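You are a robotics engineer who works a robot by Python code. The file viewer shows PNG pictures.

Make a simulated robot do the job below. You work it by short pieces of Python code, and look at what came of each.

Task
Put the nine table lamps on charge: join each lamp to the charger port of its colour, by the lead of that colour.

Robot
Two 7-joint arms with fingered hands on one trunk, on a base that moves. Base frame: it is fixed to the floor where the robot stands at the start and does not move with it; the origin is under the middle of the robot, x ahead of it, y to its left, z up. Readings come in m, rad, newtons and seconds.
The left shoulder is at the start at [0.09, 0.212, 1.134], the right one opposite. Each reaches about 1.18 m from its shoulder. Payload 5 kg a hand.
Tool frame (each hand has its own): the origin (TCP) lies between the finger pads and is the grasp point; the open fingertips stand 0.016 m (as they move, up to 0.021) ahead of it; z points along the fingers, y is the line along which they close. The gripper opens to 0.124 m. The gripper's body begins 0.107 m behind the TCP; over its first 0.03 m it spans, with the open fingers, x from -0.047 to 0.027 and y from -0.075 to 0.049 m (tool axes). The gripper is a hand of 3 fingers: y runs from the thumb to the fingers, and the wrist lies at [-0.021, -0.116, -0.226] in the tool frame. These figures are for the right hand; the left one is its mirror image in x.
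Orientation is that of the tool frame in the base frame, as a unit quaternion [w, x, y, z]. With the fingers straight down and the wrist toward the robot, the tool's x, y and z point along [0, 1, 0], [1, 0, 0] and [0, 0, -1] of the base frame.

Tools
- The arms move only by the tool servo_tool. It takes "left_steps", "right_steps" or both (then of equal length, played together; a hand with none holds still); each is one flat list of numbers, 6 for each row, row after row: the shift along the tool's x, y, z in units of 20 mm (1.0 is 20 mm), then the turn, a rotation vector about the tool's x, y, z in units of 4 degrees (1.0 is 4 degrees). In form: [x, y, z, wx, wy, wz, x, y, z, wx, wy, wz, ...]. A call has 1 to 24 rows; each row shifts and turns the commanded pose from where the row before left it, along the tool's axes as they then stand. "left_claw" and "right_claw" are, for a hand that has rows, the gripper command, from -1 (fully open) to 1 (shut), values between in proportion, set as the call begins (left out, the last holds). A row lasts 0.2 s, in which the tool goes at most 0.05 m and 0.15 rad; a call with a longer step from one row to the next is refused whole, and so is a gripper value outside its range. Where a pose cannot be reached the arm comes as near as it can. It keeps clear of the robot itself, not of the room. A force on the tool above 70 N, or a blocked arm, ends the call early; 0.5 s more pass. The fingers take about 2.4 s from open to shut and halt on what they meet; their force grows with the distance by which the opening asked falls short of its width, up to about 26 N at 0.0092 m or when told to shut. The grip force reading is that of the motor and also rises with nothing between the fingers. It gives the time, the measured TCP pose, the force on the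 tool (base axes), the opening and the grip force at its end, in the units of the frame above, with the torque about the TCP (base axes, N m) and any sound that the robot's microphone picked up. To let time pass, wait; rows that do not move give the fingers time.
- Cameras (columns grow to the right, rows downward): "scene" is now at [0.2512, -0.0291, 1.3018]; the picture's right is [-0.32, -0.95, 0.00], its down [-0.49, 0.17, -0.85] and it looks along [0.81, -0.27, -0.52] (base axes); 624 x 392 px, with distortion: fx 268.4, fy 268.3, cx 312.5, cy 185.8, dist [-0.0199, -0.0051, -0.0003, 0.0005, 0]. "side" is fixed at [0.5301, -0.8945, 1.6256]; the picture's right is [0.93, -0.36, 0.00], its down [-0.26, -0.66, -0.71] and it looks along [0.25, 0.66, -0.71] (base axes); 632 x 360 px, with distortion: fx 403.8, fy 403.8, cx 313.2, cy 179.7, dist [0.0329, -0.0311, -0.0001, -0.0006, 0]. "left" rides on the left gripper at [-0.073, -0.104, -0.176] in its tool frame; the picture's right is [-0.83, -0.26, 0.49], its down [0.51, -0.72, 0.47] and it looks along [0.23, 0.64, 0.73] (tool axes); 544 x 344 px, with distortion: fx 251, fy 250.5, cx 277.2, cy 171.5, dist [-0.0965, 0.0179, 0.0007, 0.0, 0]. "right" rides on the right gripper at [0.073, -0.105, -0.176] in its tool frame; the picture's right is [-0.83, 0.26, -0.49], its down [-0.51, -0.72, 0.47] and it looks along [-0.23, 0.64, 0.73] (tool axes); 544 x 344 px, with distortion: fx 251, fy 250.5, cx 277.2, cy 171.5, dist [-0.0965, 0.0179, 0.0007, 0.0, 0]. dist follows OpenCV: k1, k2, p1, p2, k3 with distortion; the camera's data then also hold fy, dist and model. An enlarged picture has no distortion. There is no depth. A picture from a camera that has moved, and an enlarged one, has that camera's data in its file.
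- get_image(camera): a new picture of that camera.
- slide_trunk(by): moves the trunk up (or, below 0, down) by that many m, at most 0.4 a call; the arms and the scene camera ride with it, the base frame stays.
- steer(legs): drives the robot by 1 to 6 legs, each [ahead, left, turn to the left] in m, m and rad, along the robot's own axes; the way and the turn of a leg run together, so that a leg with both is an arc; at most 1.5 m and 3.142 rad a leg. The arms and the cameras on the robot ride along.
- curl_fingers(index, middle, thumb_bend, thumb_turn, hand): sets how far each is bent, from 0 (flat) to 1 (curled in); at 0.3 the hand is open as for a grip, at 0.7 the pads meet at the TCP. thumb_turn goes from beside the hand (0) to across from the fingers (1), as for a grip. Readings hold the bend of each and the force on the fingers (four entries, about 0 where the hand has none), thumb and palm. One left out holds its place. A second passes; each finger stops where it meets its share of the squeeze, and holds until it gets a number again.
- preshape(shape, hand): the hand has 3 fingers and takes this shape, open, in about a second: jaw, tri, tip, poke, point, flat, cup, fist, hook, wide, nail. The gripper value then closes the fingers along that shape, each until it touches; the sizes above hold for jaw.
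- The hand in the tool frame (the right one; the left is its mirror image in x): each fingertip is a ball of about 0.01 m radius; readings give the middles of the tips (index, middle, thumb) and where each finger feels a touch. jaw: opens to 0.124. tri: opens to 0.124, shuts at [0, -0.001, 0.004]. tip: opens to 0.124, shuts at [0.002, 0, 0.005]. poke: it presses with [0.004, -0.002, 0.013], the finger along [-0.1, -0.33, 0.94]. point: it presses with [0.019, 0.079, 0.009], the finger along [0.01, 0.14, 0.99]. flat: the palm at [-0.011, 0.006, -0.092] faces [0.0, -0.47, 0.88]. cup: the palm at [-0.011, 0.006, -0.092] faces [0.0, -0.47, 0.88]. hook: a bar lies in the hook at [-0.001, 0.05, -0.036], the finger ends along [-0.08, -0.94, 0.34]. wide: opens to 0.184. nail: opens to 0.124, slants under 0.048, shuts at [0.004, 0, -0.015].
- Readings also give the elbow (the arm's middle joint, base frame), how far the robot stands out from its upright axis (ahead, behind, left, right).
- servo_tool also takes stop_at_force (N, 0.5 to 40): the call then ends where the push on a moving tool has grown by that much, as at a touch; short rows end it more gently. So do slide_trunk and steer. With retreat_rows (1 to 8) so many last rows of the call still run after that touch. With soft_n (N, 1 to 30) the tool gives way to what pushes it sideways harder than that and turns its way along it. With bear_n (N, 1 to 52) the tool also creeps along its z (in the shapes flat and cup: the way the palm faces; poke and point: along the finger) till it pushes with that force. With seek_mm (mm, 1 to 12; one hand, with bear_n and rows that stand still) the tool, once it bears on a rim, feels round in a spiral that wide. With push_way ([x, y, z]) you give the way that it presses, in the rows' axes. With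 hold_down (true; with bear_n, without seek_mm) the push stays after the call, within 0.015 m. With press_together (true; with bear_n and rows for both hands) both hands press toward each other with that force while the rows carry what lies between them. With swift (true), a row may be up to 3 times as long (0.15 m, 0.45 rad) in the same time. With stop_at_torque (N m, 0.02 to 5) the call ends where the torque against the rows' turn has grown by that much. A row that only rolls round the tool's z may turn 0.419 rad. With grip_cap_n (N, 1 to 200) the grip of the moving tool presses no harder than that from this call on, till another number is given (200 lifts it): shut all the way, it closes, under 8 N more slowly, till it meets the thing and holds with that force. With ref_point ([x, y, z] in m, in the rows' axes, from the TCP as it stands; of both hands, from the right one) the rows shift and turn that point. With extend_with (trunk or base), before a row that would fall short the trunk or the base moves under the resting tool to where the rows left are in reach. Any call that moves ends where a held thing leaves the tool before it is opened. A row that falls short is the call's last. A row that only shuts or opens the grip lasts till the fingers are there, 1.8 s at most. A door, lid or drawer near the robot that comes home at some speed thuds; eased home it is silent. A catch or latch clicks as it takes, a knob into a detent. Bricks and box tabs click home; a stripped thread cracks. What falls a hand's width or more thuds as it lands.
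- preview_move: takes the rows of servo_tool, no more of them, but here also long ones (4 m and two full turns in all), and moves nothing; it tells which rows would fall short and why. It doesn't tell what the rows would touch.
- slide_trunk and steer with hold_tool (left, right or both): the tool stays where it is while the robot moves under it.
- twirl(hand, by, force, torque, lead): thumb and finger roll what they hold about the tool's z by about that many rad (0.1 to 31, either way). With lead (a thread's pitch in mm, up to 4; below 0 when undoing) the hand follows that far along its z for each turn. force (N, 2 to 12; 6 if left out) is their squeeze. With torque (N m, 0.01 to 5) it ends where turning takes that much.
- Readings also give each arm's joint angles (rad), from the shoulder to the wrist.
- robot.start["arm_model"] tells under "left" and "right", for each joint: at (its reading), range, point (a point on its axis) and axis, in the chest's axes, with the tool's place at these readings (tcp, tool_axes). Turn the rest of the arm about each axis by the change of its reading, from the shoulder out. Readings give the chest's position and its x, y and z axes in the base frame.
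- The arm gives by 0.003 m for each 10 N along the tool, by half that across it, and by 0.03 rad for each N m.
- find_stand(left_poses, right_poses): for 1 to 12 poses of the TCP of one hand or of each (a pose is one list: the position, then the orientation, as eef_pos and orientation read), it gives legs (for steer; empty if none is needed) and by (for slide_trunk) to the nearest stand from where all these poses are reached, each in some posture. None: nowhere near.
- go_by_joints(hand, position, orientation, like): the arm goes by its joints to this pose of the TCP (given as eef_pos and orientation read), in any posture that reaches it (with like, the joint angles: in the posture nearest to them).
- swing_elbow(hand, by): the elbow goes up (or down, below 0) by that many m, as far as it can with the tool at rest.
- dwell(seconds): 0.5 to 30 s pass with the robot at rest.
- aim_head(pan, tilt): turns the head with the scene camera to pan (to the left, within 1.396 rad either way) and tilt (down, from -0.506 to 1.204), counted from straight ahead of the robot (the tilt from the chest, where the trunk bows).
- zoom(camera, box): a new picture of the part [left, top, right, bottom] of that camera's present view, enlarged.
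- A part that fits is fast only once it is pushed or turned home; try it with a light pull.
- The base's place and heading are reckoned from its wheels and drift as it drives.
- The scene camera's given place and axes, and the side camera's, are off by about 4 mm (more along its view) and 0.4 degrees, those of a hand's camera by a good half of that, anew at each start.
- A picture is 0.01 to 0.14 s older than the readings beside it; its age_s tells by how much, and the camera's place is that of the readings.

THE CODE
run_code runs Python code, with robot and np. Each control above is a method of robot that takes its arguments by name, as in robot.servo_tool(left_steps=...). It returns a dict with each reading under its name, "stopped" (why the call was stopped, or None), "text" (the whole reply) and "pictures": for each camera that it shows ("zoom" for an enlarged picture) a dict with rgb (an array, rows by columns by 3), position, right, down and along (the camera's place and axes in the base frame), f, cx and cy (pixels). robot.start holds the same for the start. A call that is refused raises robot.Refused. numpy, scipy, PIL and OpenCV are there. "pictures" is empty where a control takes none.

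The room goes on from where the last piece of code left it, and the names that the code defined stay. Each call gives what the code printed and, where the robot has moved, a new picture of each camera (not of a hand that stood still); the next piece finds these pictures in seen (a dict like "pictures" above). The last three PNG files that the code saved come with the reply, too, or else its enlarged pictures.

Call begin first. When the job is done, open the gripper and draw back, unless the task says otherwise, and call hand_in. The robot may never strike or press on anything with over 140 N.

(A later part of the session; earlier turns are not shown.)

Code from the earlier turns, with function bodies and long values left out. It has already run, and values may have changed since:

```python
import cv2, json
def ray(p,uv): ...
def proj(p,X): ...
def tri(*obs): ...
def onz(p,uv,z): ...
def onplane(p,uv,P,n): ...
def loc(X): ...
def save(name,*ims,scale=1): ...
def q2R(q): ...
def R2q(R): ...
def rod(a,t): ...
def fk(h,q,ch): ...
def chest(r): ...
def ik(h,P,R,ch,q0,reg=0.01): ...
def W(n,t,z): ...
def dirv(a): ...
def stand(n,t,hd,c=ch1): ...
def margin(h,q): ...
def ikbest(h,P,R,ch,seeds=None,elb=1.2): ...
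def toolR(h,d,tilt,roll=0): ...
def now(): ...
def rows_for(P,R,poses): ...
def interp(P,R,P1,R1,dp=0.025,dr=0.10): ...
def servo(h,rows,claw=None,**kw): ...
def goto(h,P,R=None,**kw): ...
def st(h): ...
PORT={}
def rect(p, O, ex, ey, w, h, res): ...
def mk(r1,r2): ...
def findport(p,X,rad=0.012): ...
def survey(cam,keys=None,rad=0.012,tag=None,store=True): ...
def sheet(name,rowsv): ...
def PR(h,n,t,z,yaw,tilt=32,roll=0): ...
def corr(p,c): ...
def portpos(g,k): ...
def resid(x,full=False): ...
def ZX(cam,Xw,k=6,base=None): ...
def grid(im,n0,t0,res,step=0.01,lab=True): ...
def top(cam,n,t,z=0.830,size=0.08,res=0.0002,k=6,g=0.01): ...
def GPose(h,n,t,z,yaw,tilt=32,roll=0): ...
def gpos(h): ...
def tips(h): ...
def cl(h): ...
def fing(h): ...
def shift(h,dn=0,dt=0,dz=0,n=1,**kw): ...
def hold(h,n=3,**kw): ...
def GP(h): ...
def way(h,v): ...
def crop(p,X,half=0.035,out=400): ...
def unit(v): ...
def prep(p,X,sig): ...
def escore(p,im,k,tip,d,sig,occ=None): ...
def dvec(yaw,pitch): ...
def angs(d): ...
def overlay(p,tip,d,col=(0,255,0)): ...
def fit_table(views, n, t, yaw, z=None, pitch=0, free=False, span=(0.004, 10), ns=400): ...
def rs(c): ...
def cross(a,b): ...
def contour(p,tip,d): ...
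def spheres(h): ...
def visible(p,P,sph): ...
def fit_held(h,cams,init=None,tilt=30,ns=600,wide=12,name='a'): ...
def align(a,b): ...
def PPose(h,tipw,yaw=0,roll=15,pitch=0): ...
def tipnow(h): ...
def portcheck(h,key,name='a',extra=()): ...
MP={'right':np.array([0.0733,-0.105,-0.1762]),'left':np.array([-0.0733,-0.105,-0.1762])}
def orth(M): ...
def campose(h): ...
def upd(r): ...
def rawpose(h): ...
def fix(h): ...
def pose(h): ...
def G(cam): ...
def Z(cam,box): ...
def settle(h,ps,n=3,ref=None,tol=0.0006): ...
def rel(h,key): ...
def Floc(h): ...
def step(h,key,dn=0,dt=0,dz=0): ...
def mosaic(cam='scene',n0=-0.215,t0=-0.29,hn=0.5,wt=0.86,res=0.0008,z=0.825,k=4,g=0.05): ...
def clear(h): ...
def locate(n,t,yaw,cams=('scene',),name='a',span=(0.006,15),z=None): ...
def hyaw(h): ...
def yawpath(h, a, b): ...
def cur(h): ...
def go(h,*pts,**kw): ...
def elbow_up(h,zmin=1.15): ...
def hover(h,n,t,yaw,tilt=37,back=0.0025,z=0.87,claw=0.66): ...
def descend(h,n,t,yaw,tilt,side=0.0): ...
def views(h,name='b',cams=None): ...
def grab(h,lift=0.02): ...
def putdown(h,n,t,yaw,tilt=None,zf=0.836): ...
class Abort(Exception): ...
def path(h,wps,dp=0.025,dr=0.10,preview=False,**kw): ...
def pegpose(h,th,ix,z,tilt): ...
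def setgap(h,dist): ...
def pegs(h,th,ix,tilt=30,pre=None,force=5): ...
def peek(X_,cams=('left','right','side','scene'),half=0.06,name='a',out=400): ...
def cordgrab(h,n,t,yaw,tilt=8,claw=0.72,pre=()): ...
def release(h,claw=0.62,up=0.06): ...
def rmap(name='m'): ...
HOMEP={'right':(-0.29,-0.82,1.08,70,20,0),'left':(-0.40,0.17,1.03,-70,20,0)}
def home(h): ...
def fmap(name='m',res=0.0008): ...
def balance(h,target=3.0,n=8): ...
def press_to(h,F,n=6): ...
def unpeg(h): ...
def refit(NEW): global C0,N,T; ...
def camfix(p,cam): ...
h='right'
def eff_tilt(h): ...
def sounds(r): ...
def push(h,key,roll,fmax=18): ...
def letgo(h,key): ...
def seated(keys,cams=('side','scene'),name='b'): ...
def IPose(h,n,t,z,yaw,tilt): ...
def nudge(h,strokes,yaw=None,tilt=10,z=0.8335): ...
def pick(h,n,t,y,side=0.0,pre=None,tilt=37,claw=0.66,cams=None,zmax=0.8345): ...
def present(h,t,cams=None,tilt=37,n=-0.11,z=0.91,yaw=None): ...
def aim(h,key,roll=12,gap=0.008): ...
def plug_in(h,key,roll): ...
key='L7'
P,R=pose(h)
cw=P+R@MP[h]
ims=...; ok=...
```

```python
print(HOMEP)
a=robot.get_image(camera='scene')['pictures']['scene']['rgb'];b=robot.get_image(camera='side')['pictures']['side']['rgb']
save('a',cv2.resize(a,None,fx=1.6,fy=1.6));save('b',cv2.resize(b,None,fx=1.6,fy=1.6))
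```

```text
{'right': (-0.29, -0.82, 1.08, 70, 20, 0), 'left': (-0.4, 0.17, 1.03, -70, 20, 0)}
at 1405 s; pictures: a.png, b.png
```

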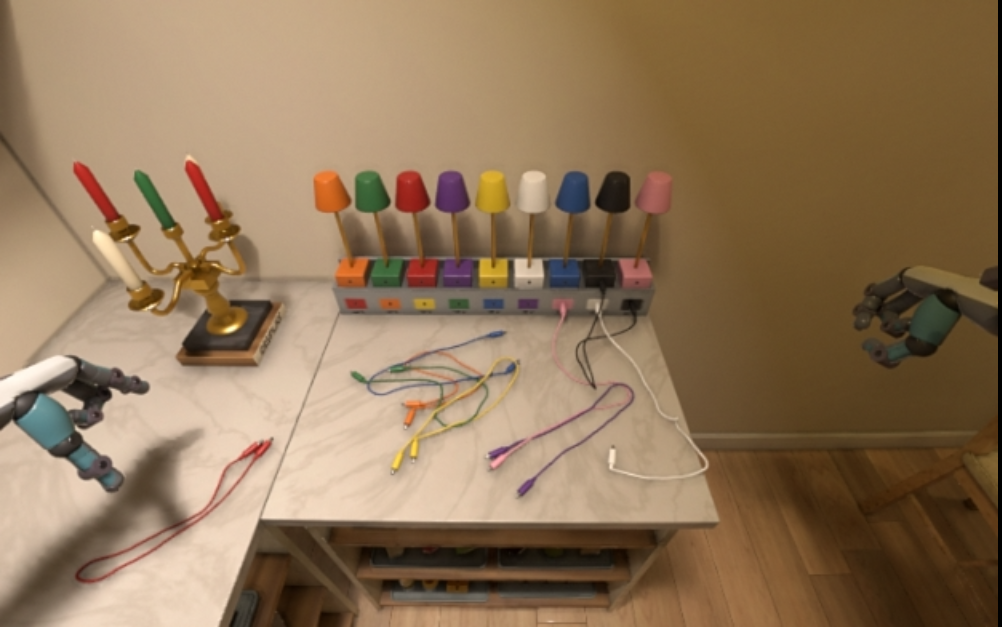

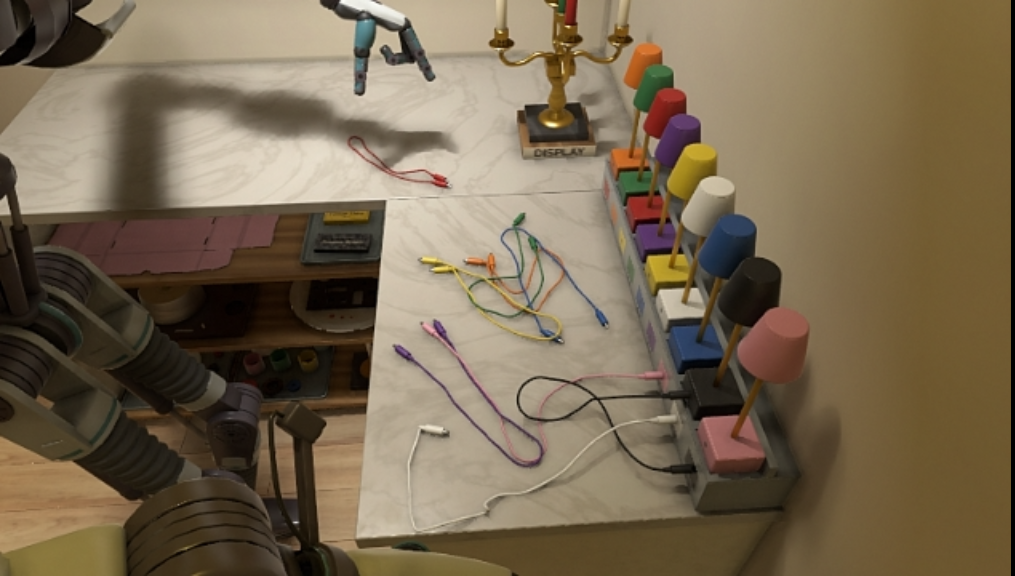

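```python
ok=pick('right',-0.387,-0.356,136,pre=[(-0.28,-0.62,1.02,100,25,0),(-0.30,-0.45,0.97,130,30,0)],tilt=37);print(ok)
```

```text
plug middle [-0.3878 -0.3557] yaw 137.9 score 41
right tcp [-0.3899 -0.3534  0.8554] q [ 1.24  0.99 -1.59  2.03  1.65 -0.51  0.09] elb [-0.56 -0.91  1.17] F [-0.2, -0.5, 0.0] open 0.0218 ff 0.0 chest z 1.3444
{'table': 0.115, 'lamps': 0.284, 'candles': 0.624, 'shelf': 1.0}
STOPPED stopped in row 14 (right hand): the force on the tool changed by as much as was asked; the commanded pose now lies on the row's line, as far along as 
down at [-0.3859 -0.3572  0.832 ]
tips [0.0055, 0.0208, -0.0149] [0.0025, -0.0207, -0.0152] ff [0.0, 0.1, 0.0, 0.1, 3.1, 0.0] touch [None, None, [-0.0038, -0.023, -0.0064]] open 0.0221 grip 0.1 F [-0.28, 0.08, 1.49]
tips [0.0063, 0.01, -0.0139] [0.0041, -0.0153, -0.0161] ff [10.0, 0.0, 0.1, 0.1, 10.0, 0.0] touch [[0.0042, 0.0045, -0.0067], None, [0.0035, -0.0081, -0.0085]] open 0.0031 grip 11.5 F [-0.54, 0.02, 0.01]
True
at 1431 s; pictures: scene, right, side, b.png
```

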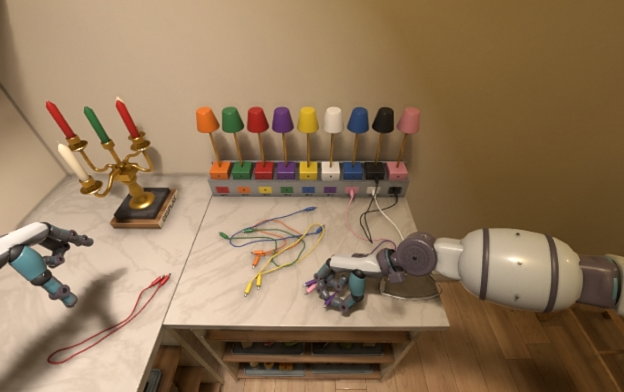

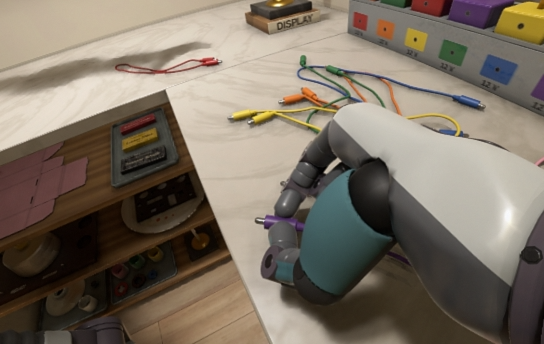

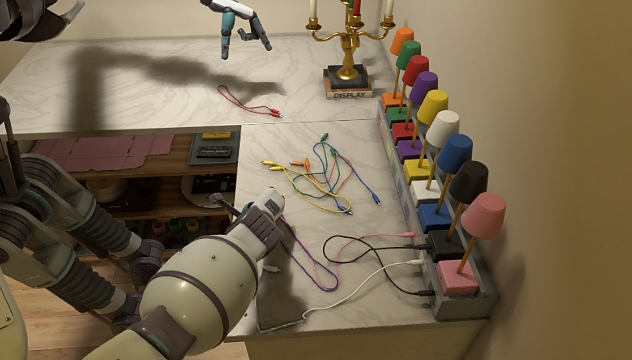

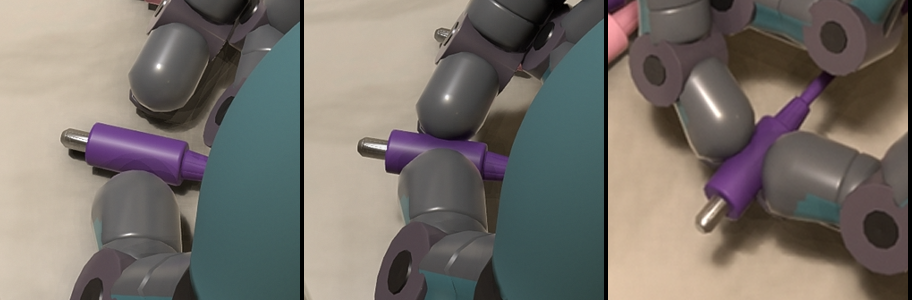

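```python
h='right'
go(h,(-0.385,-0.34,0.93,125,37,0),(-0.36,-0.24,0.96,95,37,0),dp=0.01,dr=0.07);hold(h,2);print(Floc(h))
p=G('side');save('a',ZX('side',W(-0.26,-0.42,0.85),2.5,p)['rgb'],scale=1.5)
```

```text
[-0.2 -0.1 -0.5]
at 1438 s; pictures: scene, right, side, a.png
```

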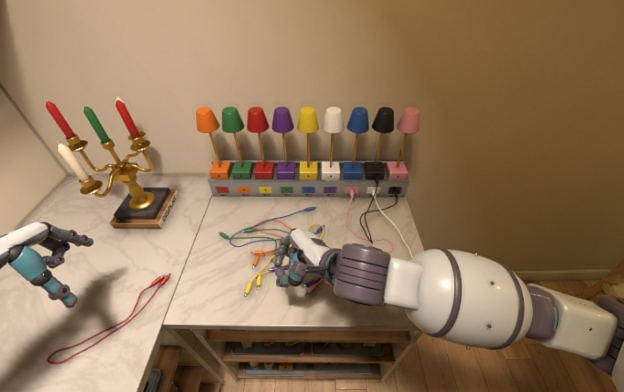

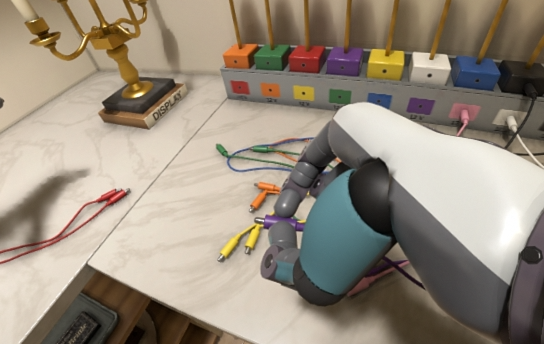

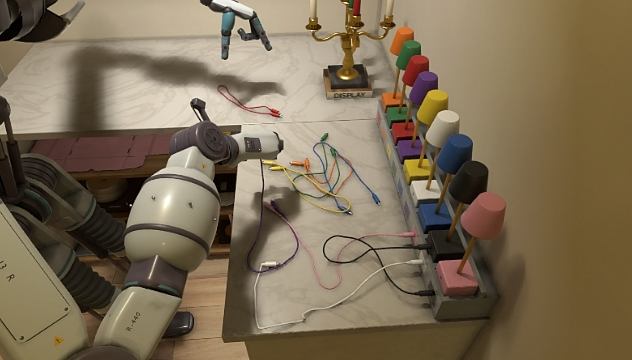

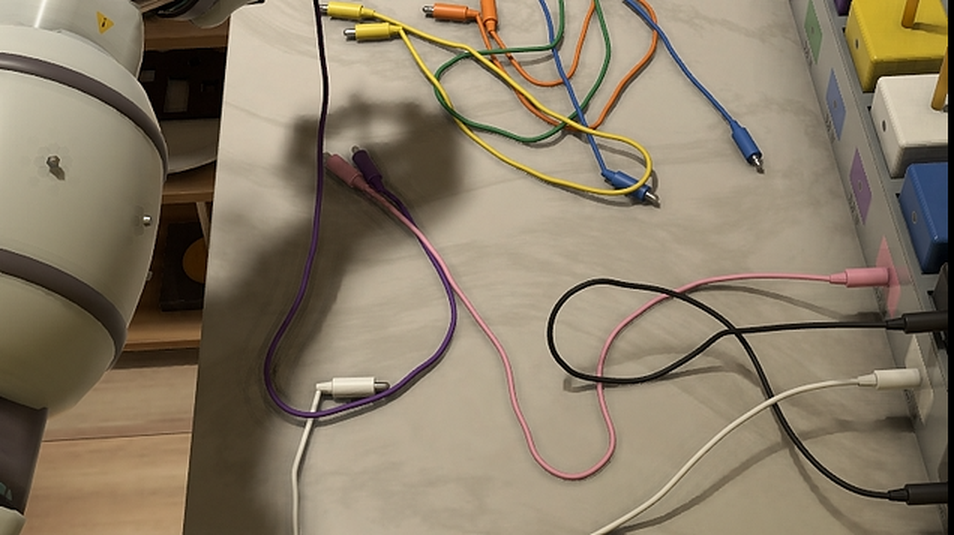

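```python
go(h,(-0.30,-0.25,0.99,70,37,0),(-0.2,-0.30,0.99,40,37,0),dp=0.01,dr=0.07);hold(h,3);print(Floc(h))
p=G('side');save('a',ZX('side',W(-0.26,-0.38,0.87),2.2,p)['rgb'],scale=1.5)
```

```text
[-0.1 -0.4 -0.1]
at 1445 s; pictures: scene, right, side, a.png
```

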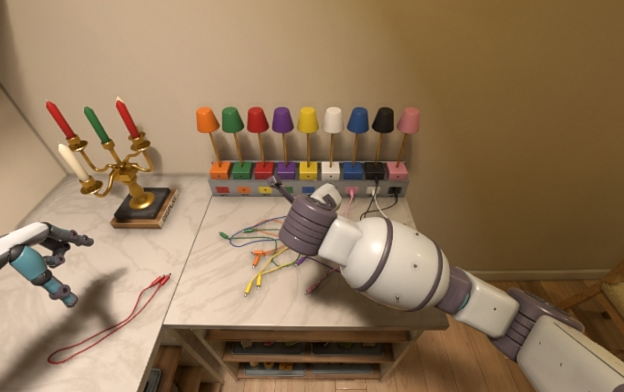

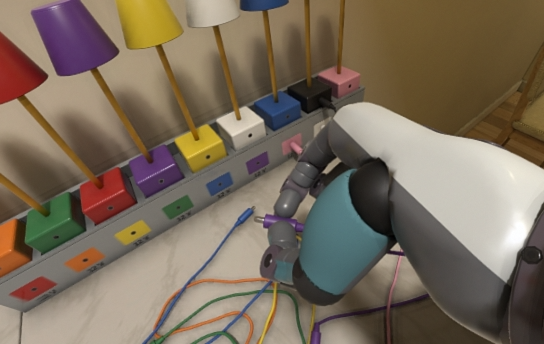

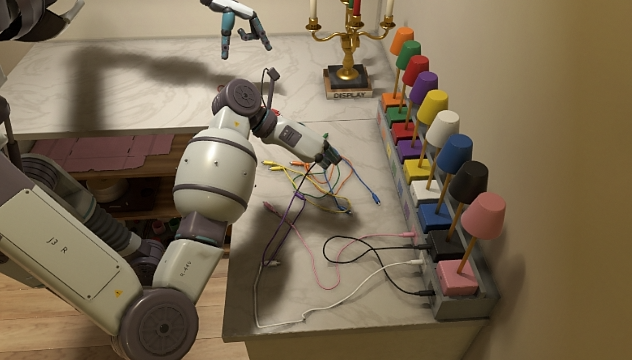

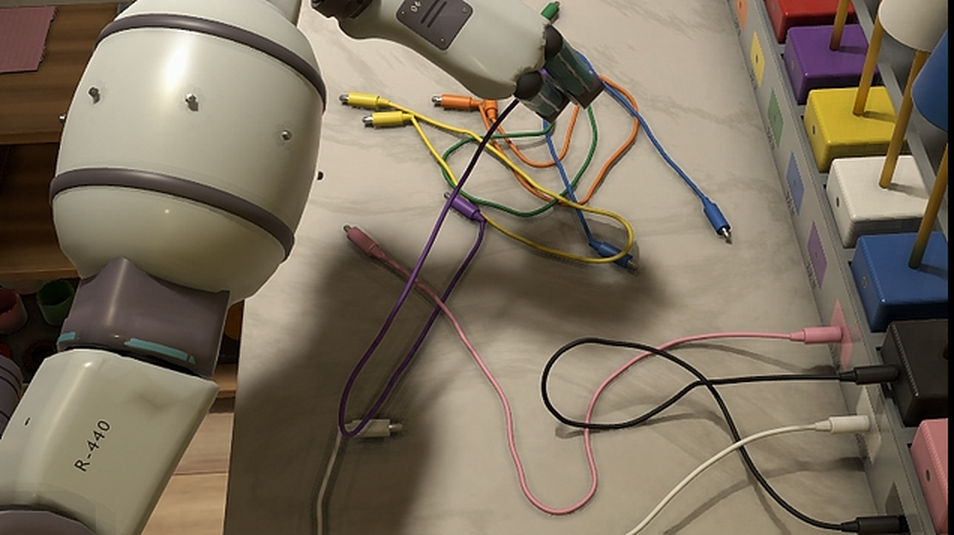

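```python
go(h,(-0.17,-0.37,0.95,25,37,0),dp=0.01,dr=0.07)
present(h,PORT and float(loc(PORT['C5'])[1]),tilt=37,n=-0.11,z=0.91,cams=[h,'side'])
p=G('side');save('a',ZX('side',W(-0.22,-0.38,0.87),2.2,p)['rgb'],scale=1.5)
```

```text
held: along 26.1 mm, off 0.4 -0.5 mm, yaw -4.4, droop -10.3 deg; tip [-0.0851 -0.3671  0.9105] [12.2 15.6] 72.8
eff tilt 21.8
at 1455 s; pictures: scene, right, side, c.png, a.png
```

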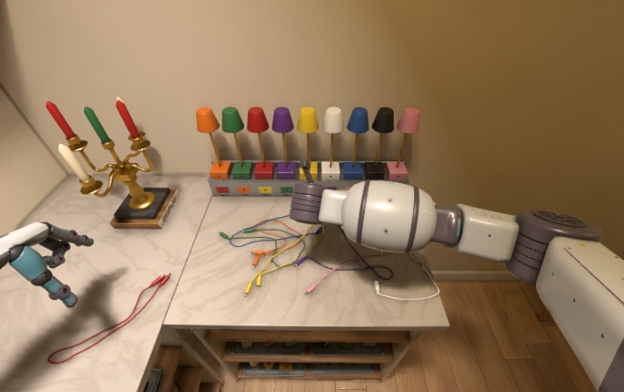

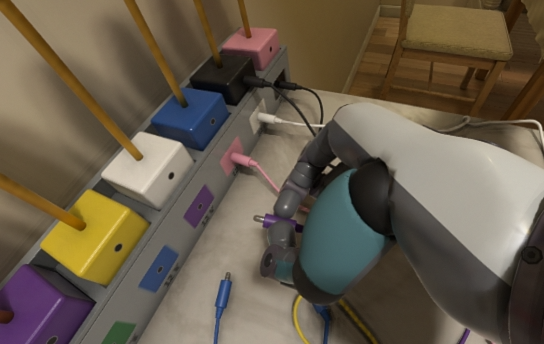

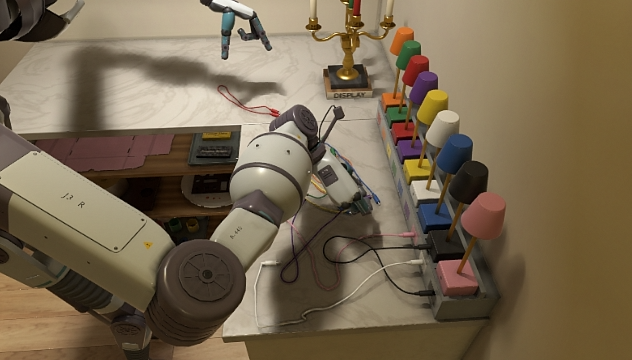

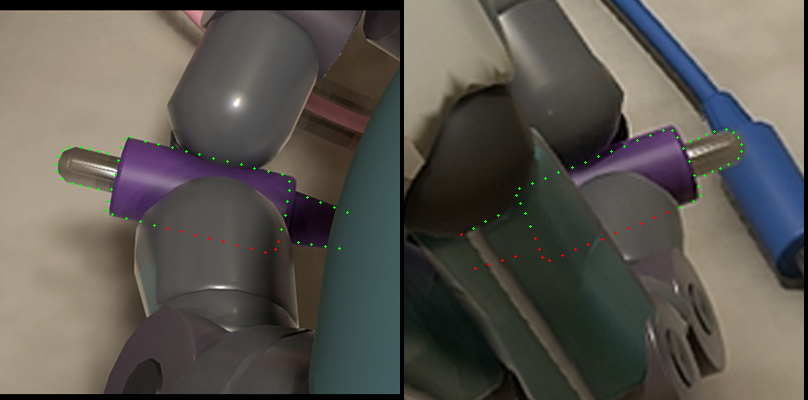

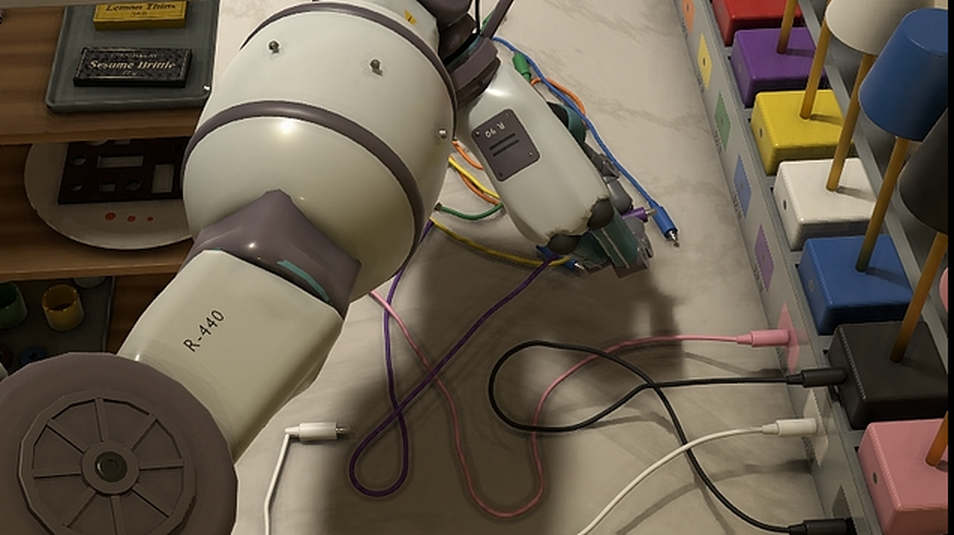

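```python
ok=aim(h,'C5',12);print(ok)
```

```text
held: along 25.5 mm, off 0.2 -0.1 mm, yaw -6.4, droop -1.9 deg; tip [-0.0072 -0.3735  0.8599] [1.7 2.5] 36.0
seen shift in hand (mm) [-0.1 -0.1  0. ]
tilt 21.8 cam [-0.0222 -0.3114  1.0563] rel [-8.4  0.9 -0.1]
right tcp [-0.0319 -0.3741  0.8479] q [ 1.33  0.33 -1.36  1.35  0.61 -1.75  2.78] elb [-0.39 -0.65  1.12] F [0.4, -0.1, 0.4] open 0.0018 ff 12.1 chest z 1.3455
{'table': 0.151, 'lamps': -0.0, 'candles': 0.35, 'shelf': 0.786}
True
at 1463 s; pictures: scene, right, side, a.png
```

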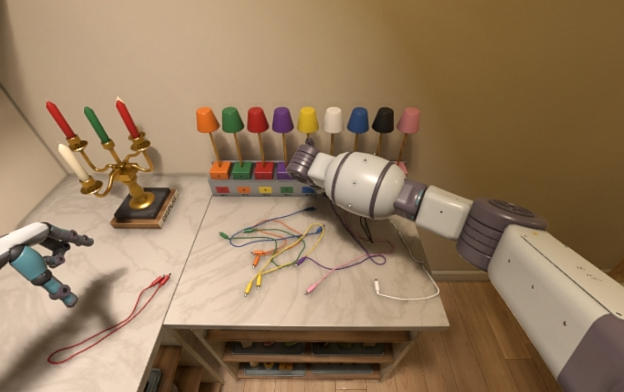

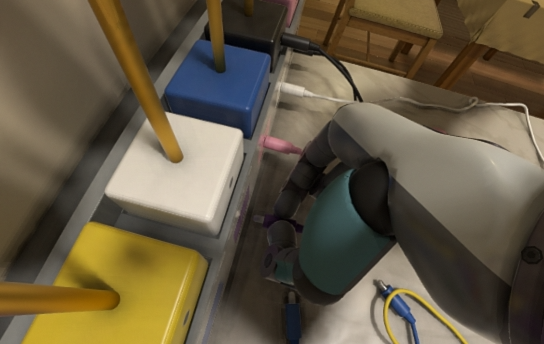

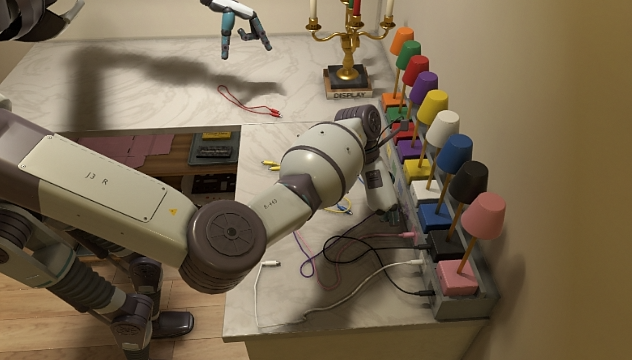

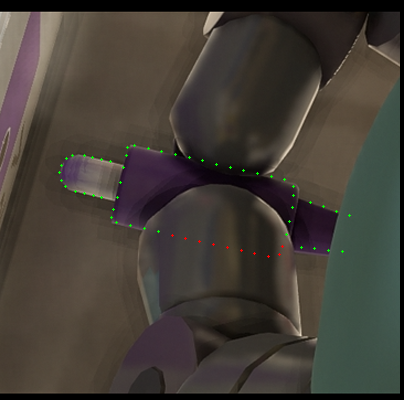

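```python
P,R=pose(h);X=P+R@MP[h]
ims=peek(X,cams=('side','scene'),half=0.09,name='a',out=500)
```

```text
at 1465 s; pictures: a.png
```

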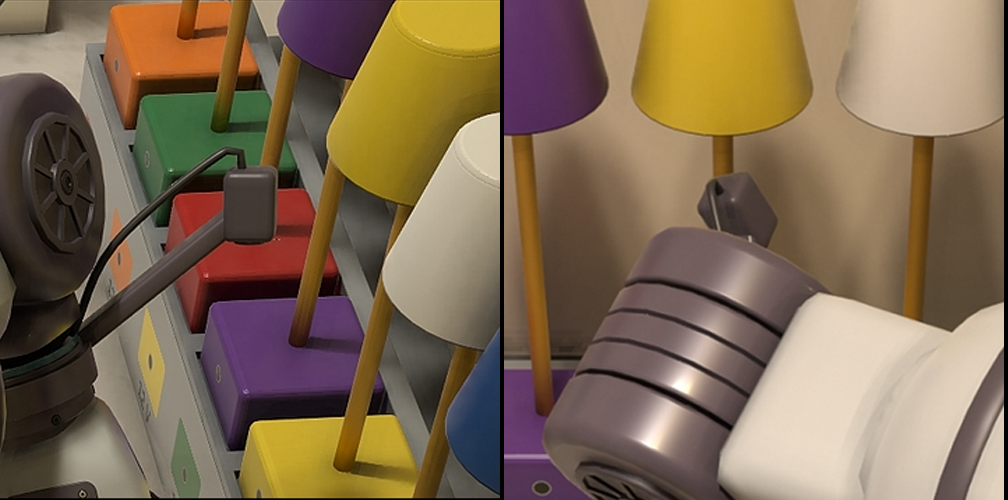

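```python
def circ(n,t,z,r): return np.array([W(n+r*np.cos(a),t+r*np.sin(a),z) for a in np.linspace(0,2*np.pi,40)])
vs=[crop(ZX(c,X,3),X,0.10,500) for c in ('side','scene')]
ims=[]
for p in vs:
    im=p['rgb'].copy()
    for (n0,z0,col) in [(0.037,1.07,(0,255,0)),(0.047,1.06,(255,0,0)),(0.057,1.05,(0,0,255))]:
        for u,v in proj(p,circ(n0,0.004-0.0758*4,z0,0.0335)):cv2.circle(im,(int(u),int(v)),1,col,-1)
    ims.append(im)
save('a',*ims)
```

```text
at 1467 s; pictures: a.png
```

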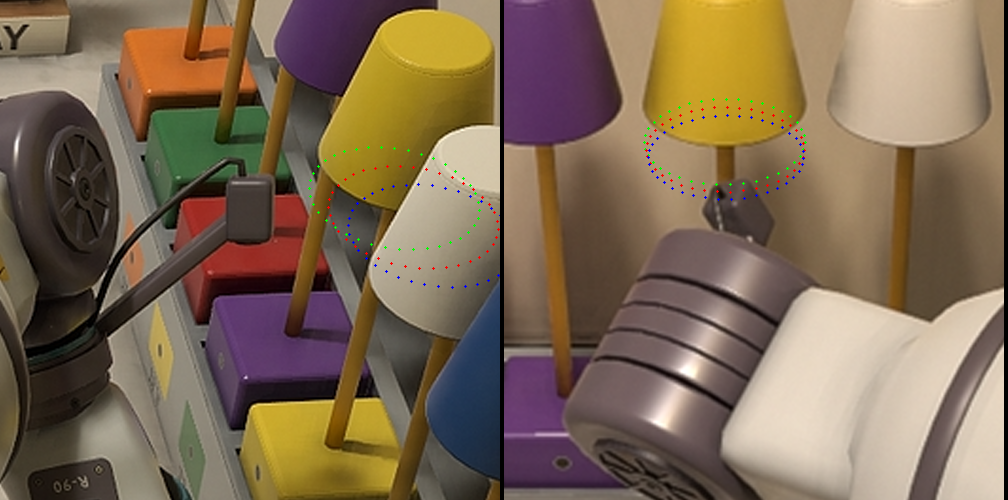

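```python
ok=push(h,'C5',12)
if ok: letgo(h,'C5');home(h);seated(['C5','C6']);fmap()
```

```text
[-3.3 -1.7 -0.3] F[-0.2 -0.1 -0.2] 
[-2.6  0.1  0.7] F[-0.3  0.   0. ] 
[-0.9 -0.1  0.1] F[-0.1 -0.  -0.2] 
[ 1.   0.2 -0.8] F[ 0.2 -0.2  0.1] 
[ 0.8 -0.5  0.7] F[-0.8 -0.3 -0.4] 
[ 4.3 -0.   0.2] F[-1.4  0.2 -0.4] 
[ 5.  -0.2 -0. ] F[-1.5 -0.6 -0.8] 
[6.1 0.6 0.1] F[-2.4  0.1 -0.5] 
[ 6.2  0.3 -0. ] F[-3.2  1.4 -0.5] 
[ 6.4  0.2 -0. ] F[-5.2  1.5 -0.5] 
[ 7.7  0.9 -0.4] F[-7.1  0.6 -1. ] 
[ 7.9  0.8 -0.2] F[-9.5 -0.6 -1.1] 
[10.2  1.1 -0.2] F[-7.1  0.6 -1.1] 
[10.9  1.8 -0.5] F[-6.7  0.7 -0.4] heard: snap
[11.2  0.3 -0.7] F[-6.5 -0.3 -0.7] 
[11.2  0.2 -0.7] F[-5.8  0.7 -0.5] 
[11.1  0.1 -0.7] F[-2.9  1.3 -0.4] 
[11.1  0.  -0.6] F[-0.9  2.2 -0.4] 
[11.   0.2 -0.7] F[2.4 1.7 0.5] 
held a pull of 2.4 N
[11.   0.2 -0.7] F[2.4 1.1 0.1] 
let go []
at 1506 s; pictures: scene, right, side, b.png, m.png
```

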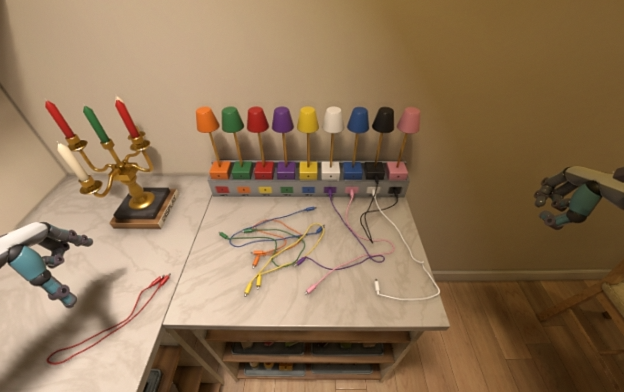

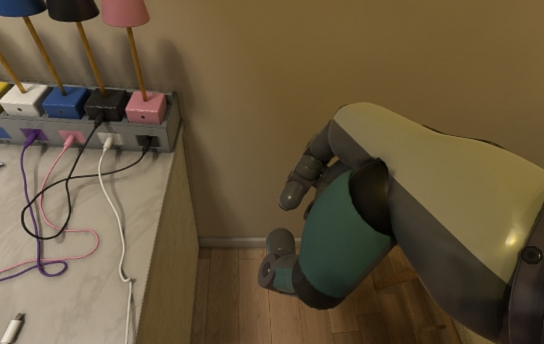

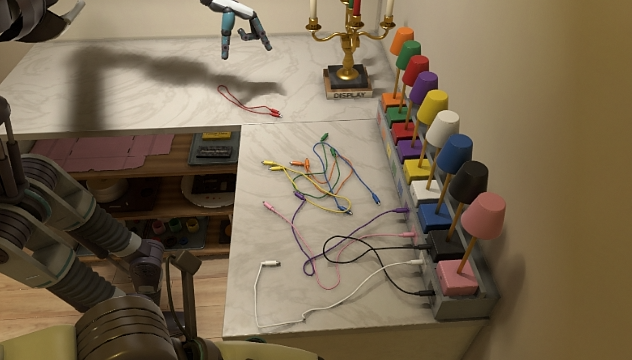

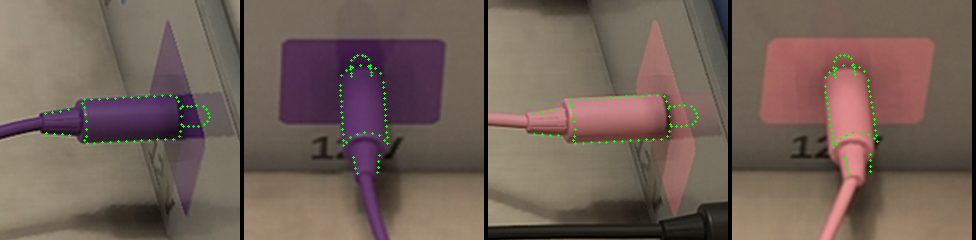

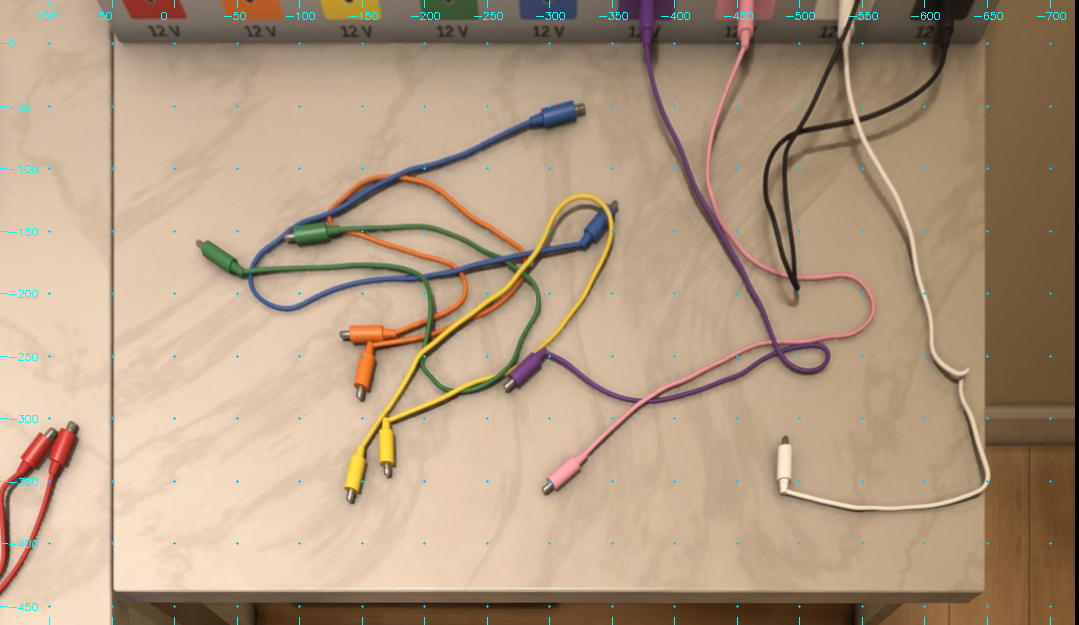

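```python
ims=peek(W(-0.262,-0.283,0.828),cams=('scene','side'),half=0.055,name='a',out=500)
ims=peek(W(-0.25,-0.46,0.83),cams=('scene','side'),half=0.10,name='b',out=500)
```

```text
at 1508 s; pictures: a.png, b.png
```

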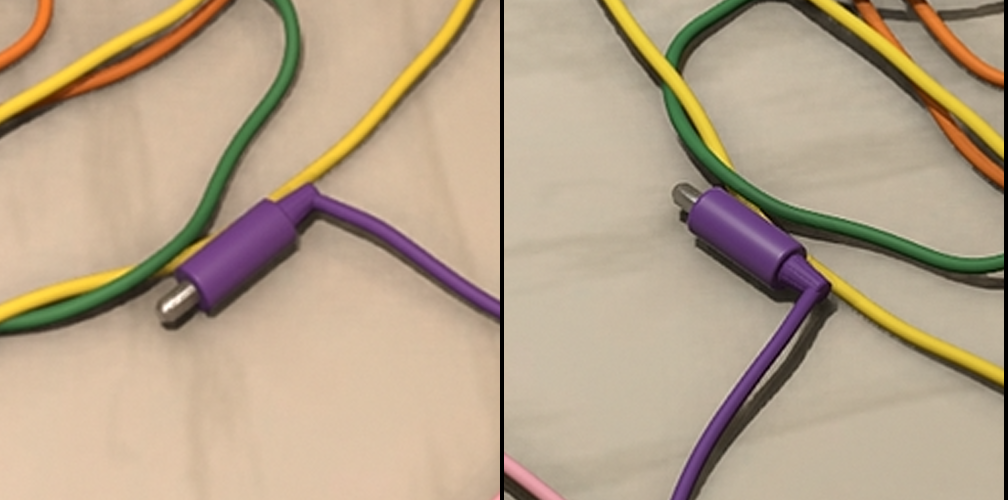

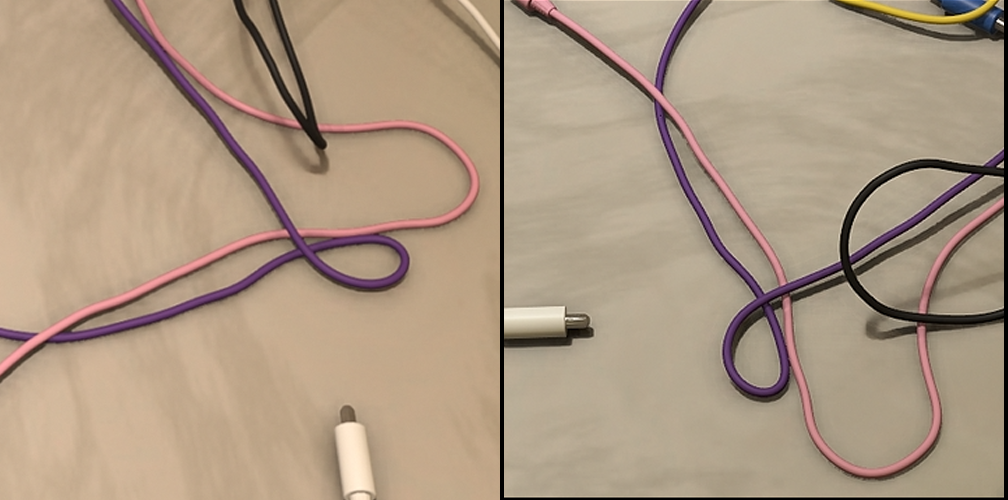

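```python
ok=pick('right',-0.262,-0.280,133,side=0.018,pre=[(-0.28,-0.62,1.02,100,25,0),(-0.27,-0.40,0.97,130,30,0)],tilt=30);print(ok)
```

```text
plug middle [-0.2639 -0.2799] yaw 137.1 score 41
right tcp [-0.2638 -0.2767  0.856 ] q [ 1.32  0.73 -1.53  1.78  1.52 -0.61  0.22] elb [-0.47 -0.82  1.15] F [-0.3, 0.2, 0.8] open 0.0207 ff 0.1 chest z 1.3449
{'table': 0.129, 'lamps': 0.175, 'candles': 0.507, 'shelf': 0.916}
STOPPED stopped in row 9 (right hand): the force on the tool changed by as much as was asked; the commanded pose now lies on the row's line, as far along as t
down at [-0.2737 -0.2969  0.8338]
tips [0.005, 0.0212, -0.0136] [0.0027, -0.022, -0.0163] ff [0.3, 0.0, 0.1, 0.0, 0.0, 0.1] touch [[-0.0001, 0.013, -0.0121], None, None] open 0.0209 grip 0.1 F [-0.08, 1.03, 2.55]
tips [0.0052, 0.0159, -0.0151] [0.0037, -0.01, -0.0168] ff [8.7, 0.0, 0.0, 0.0, 8.8, 0.0] touch [[0.0006, 0.01, -0.0074], None, [0.0039, -0.0019, -0.0078]] open 0.0061 grip 11.9 F [-0.11, -0.32, 0.08]
True
at 1535 s; pictures: scene, right, side, b.png
```

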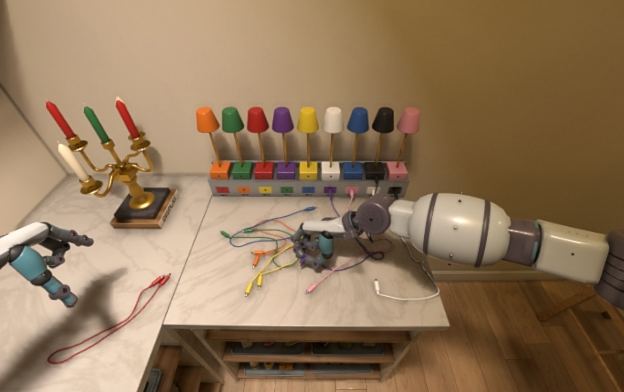

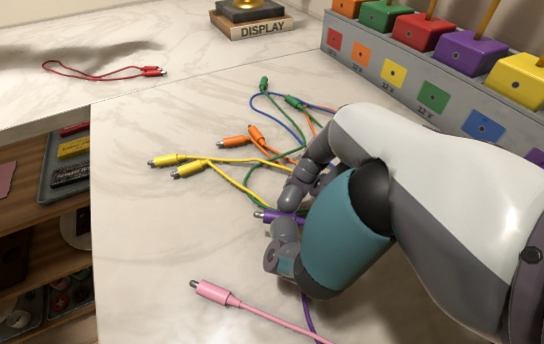

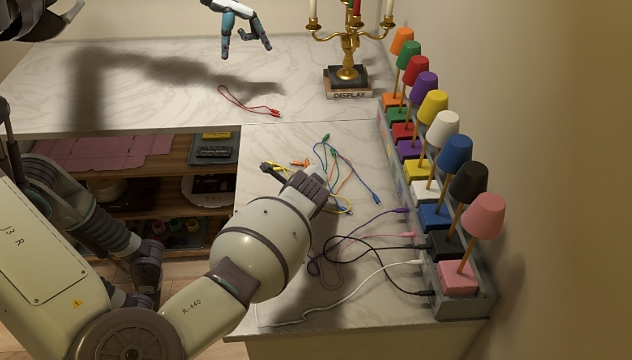

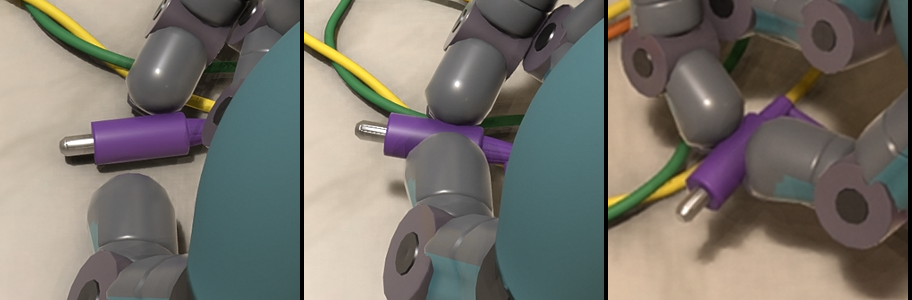

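```python
go(h,(-0.30,-0.27,0.93,130,30,0),(-0.33,-0.24,1.02,125,30,0),dp=0.008,dr=0.07,stop_at_force=4);hold(h,3);print(Floc(h))
peek(W(-0.26,-0.38,0.87),cams=('side','scene'),half=0.18,out=520);
```

```text
[ 0.2  0.2 -0.1]
at 1545 s; pictures: scene, right, side, a.png
```

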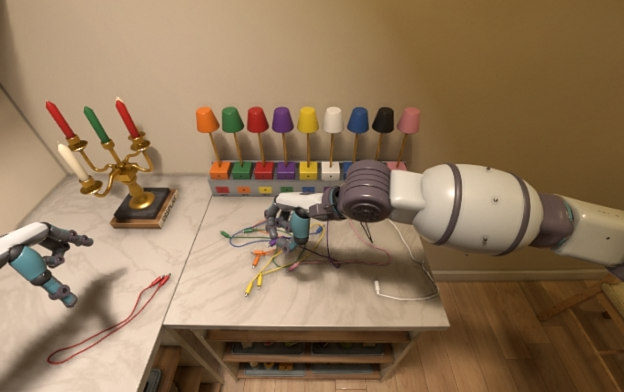

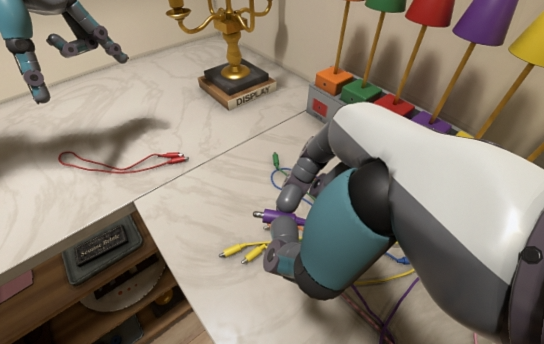

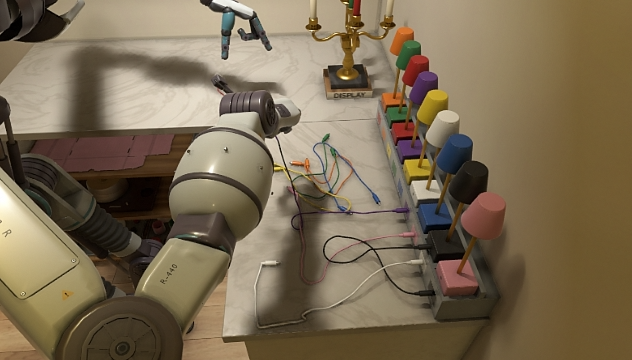

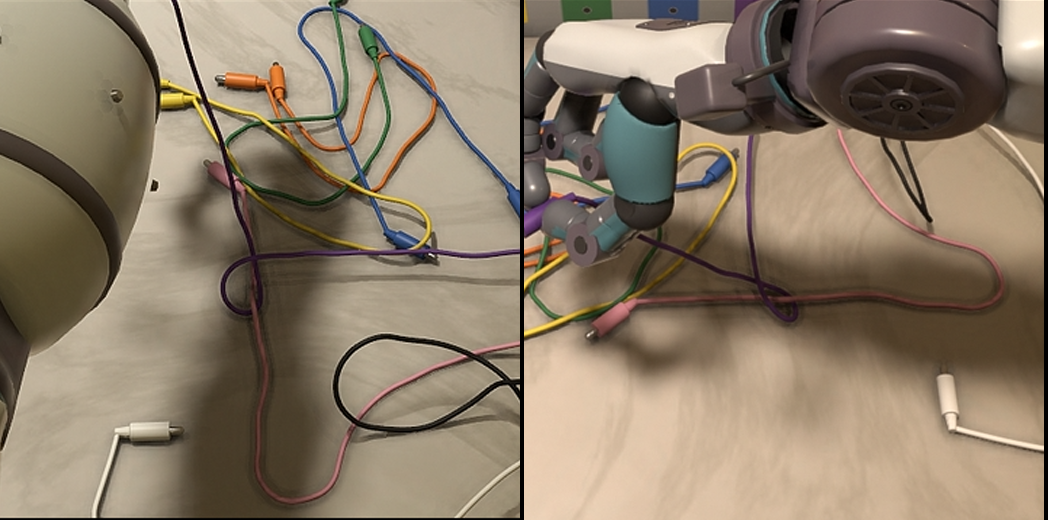

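```python
peek(W(-0.275,-0.35,0.85),cams=('side','scene','right'),half=0.08,out=420);
```

```text
at 1548 s; pictures: a.png
```

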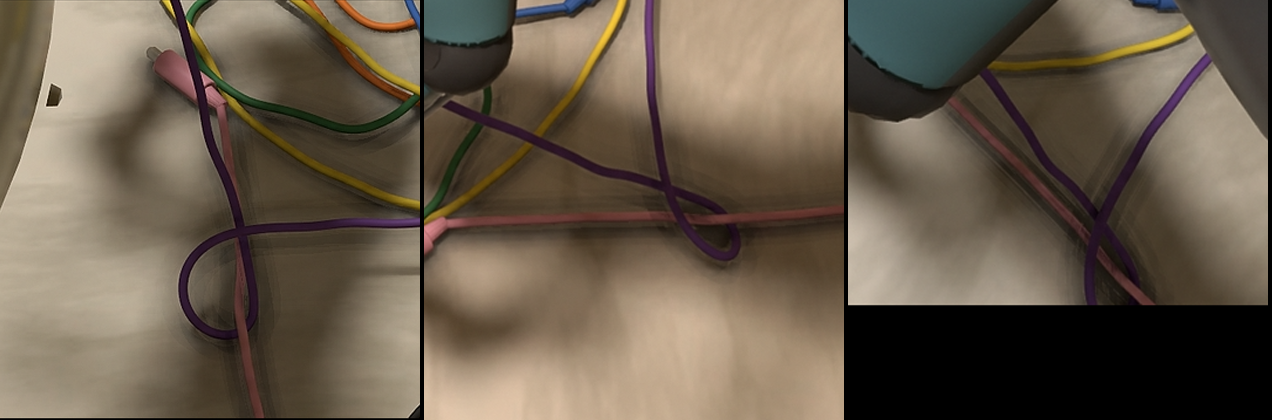

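```python
go(h,(-0.33,-0.17,1.0,115,30,0),dp=0.005,dr=0.05,stop_at_force=3);hold(h,3);print(Floc(h))
peek(W(-0.275,-0.32,0.85),cams=('side','scene','right'),half=0.10,out=420);
```

```text
[ 0.3 -0.2 -0.2]
at 1554 s; pictures: scene, right, side, a.png
```

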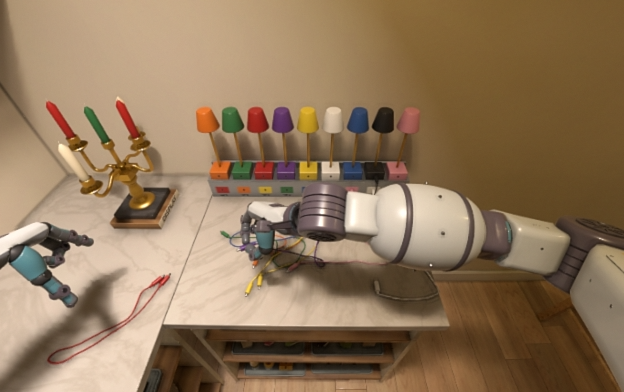

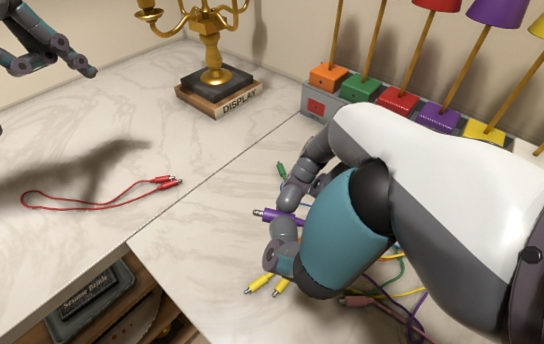

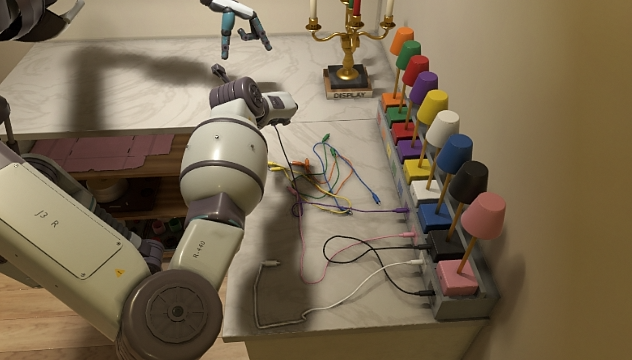

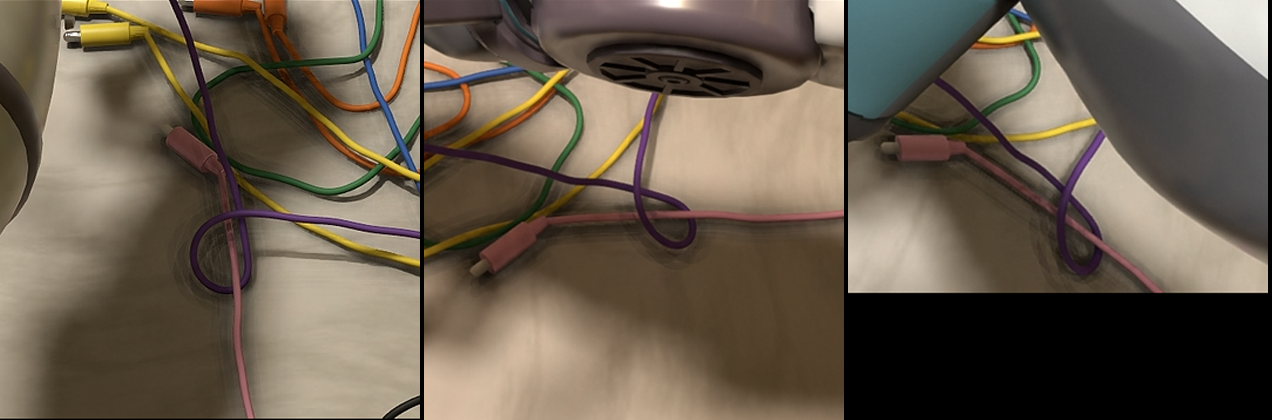

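```python
go(h,(-0.335,-0.09,0.985,110,30,0),dp=0.005,dr=0.05,stop_at_force=3);hold(h,3);print(Floc(h))
peek(W(-0.275,-0.28,0.85),cams=('side','scene','right'),half=0.10,out=420);st(h)
```

```text
[ 0.2 -0.1 -0.4]
right tcp [-0.3355 -0.0845  0.9702] q [ 1.24  0.41 -1.4   2.09  0.54 -1.12  1.49] elb [-0.42 -0.69  1.09] F [-0.7, -0.5, -0.7] open 0.0054 ff 11.4 chest z 1.346
at 1561 s; pictures: scene, right, side, a.png
```

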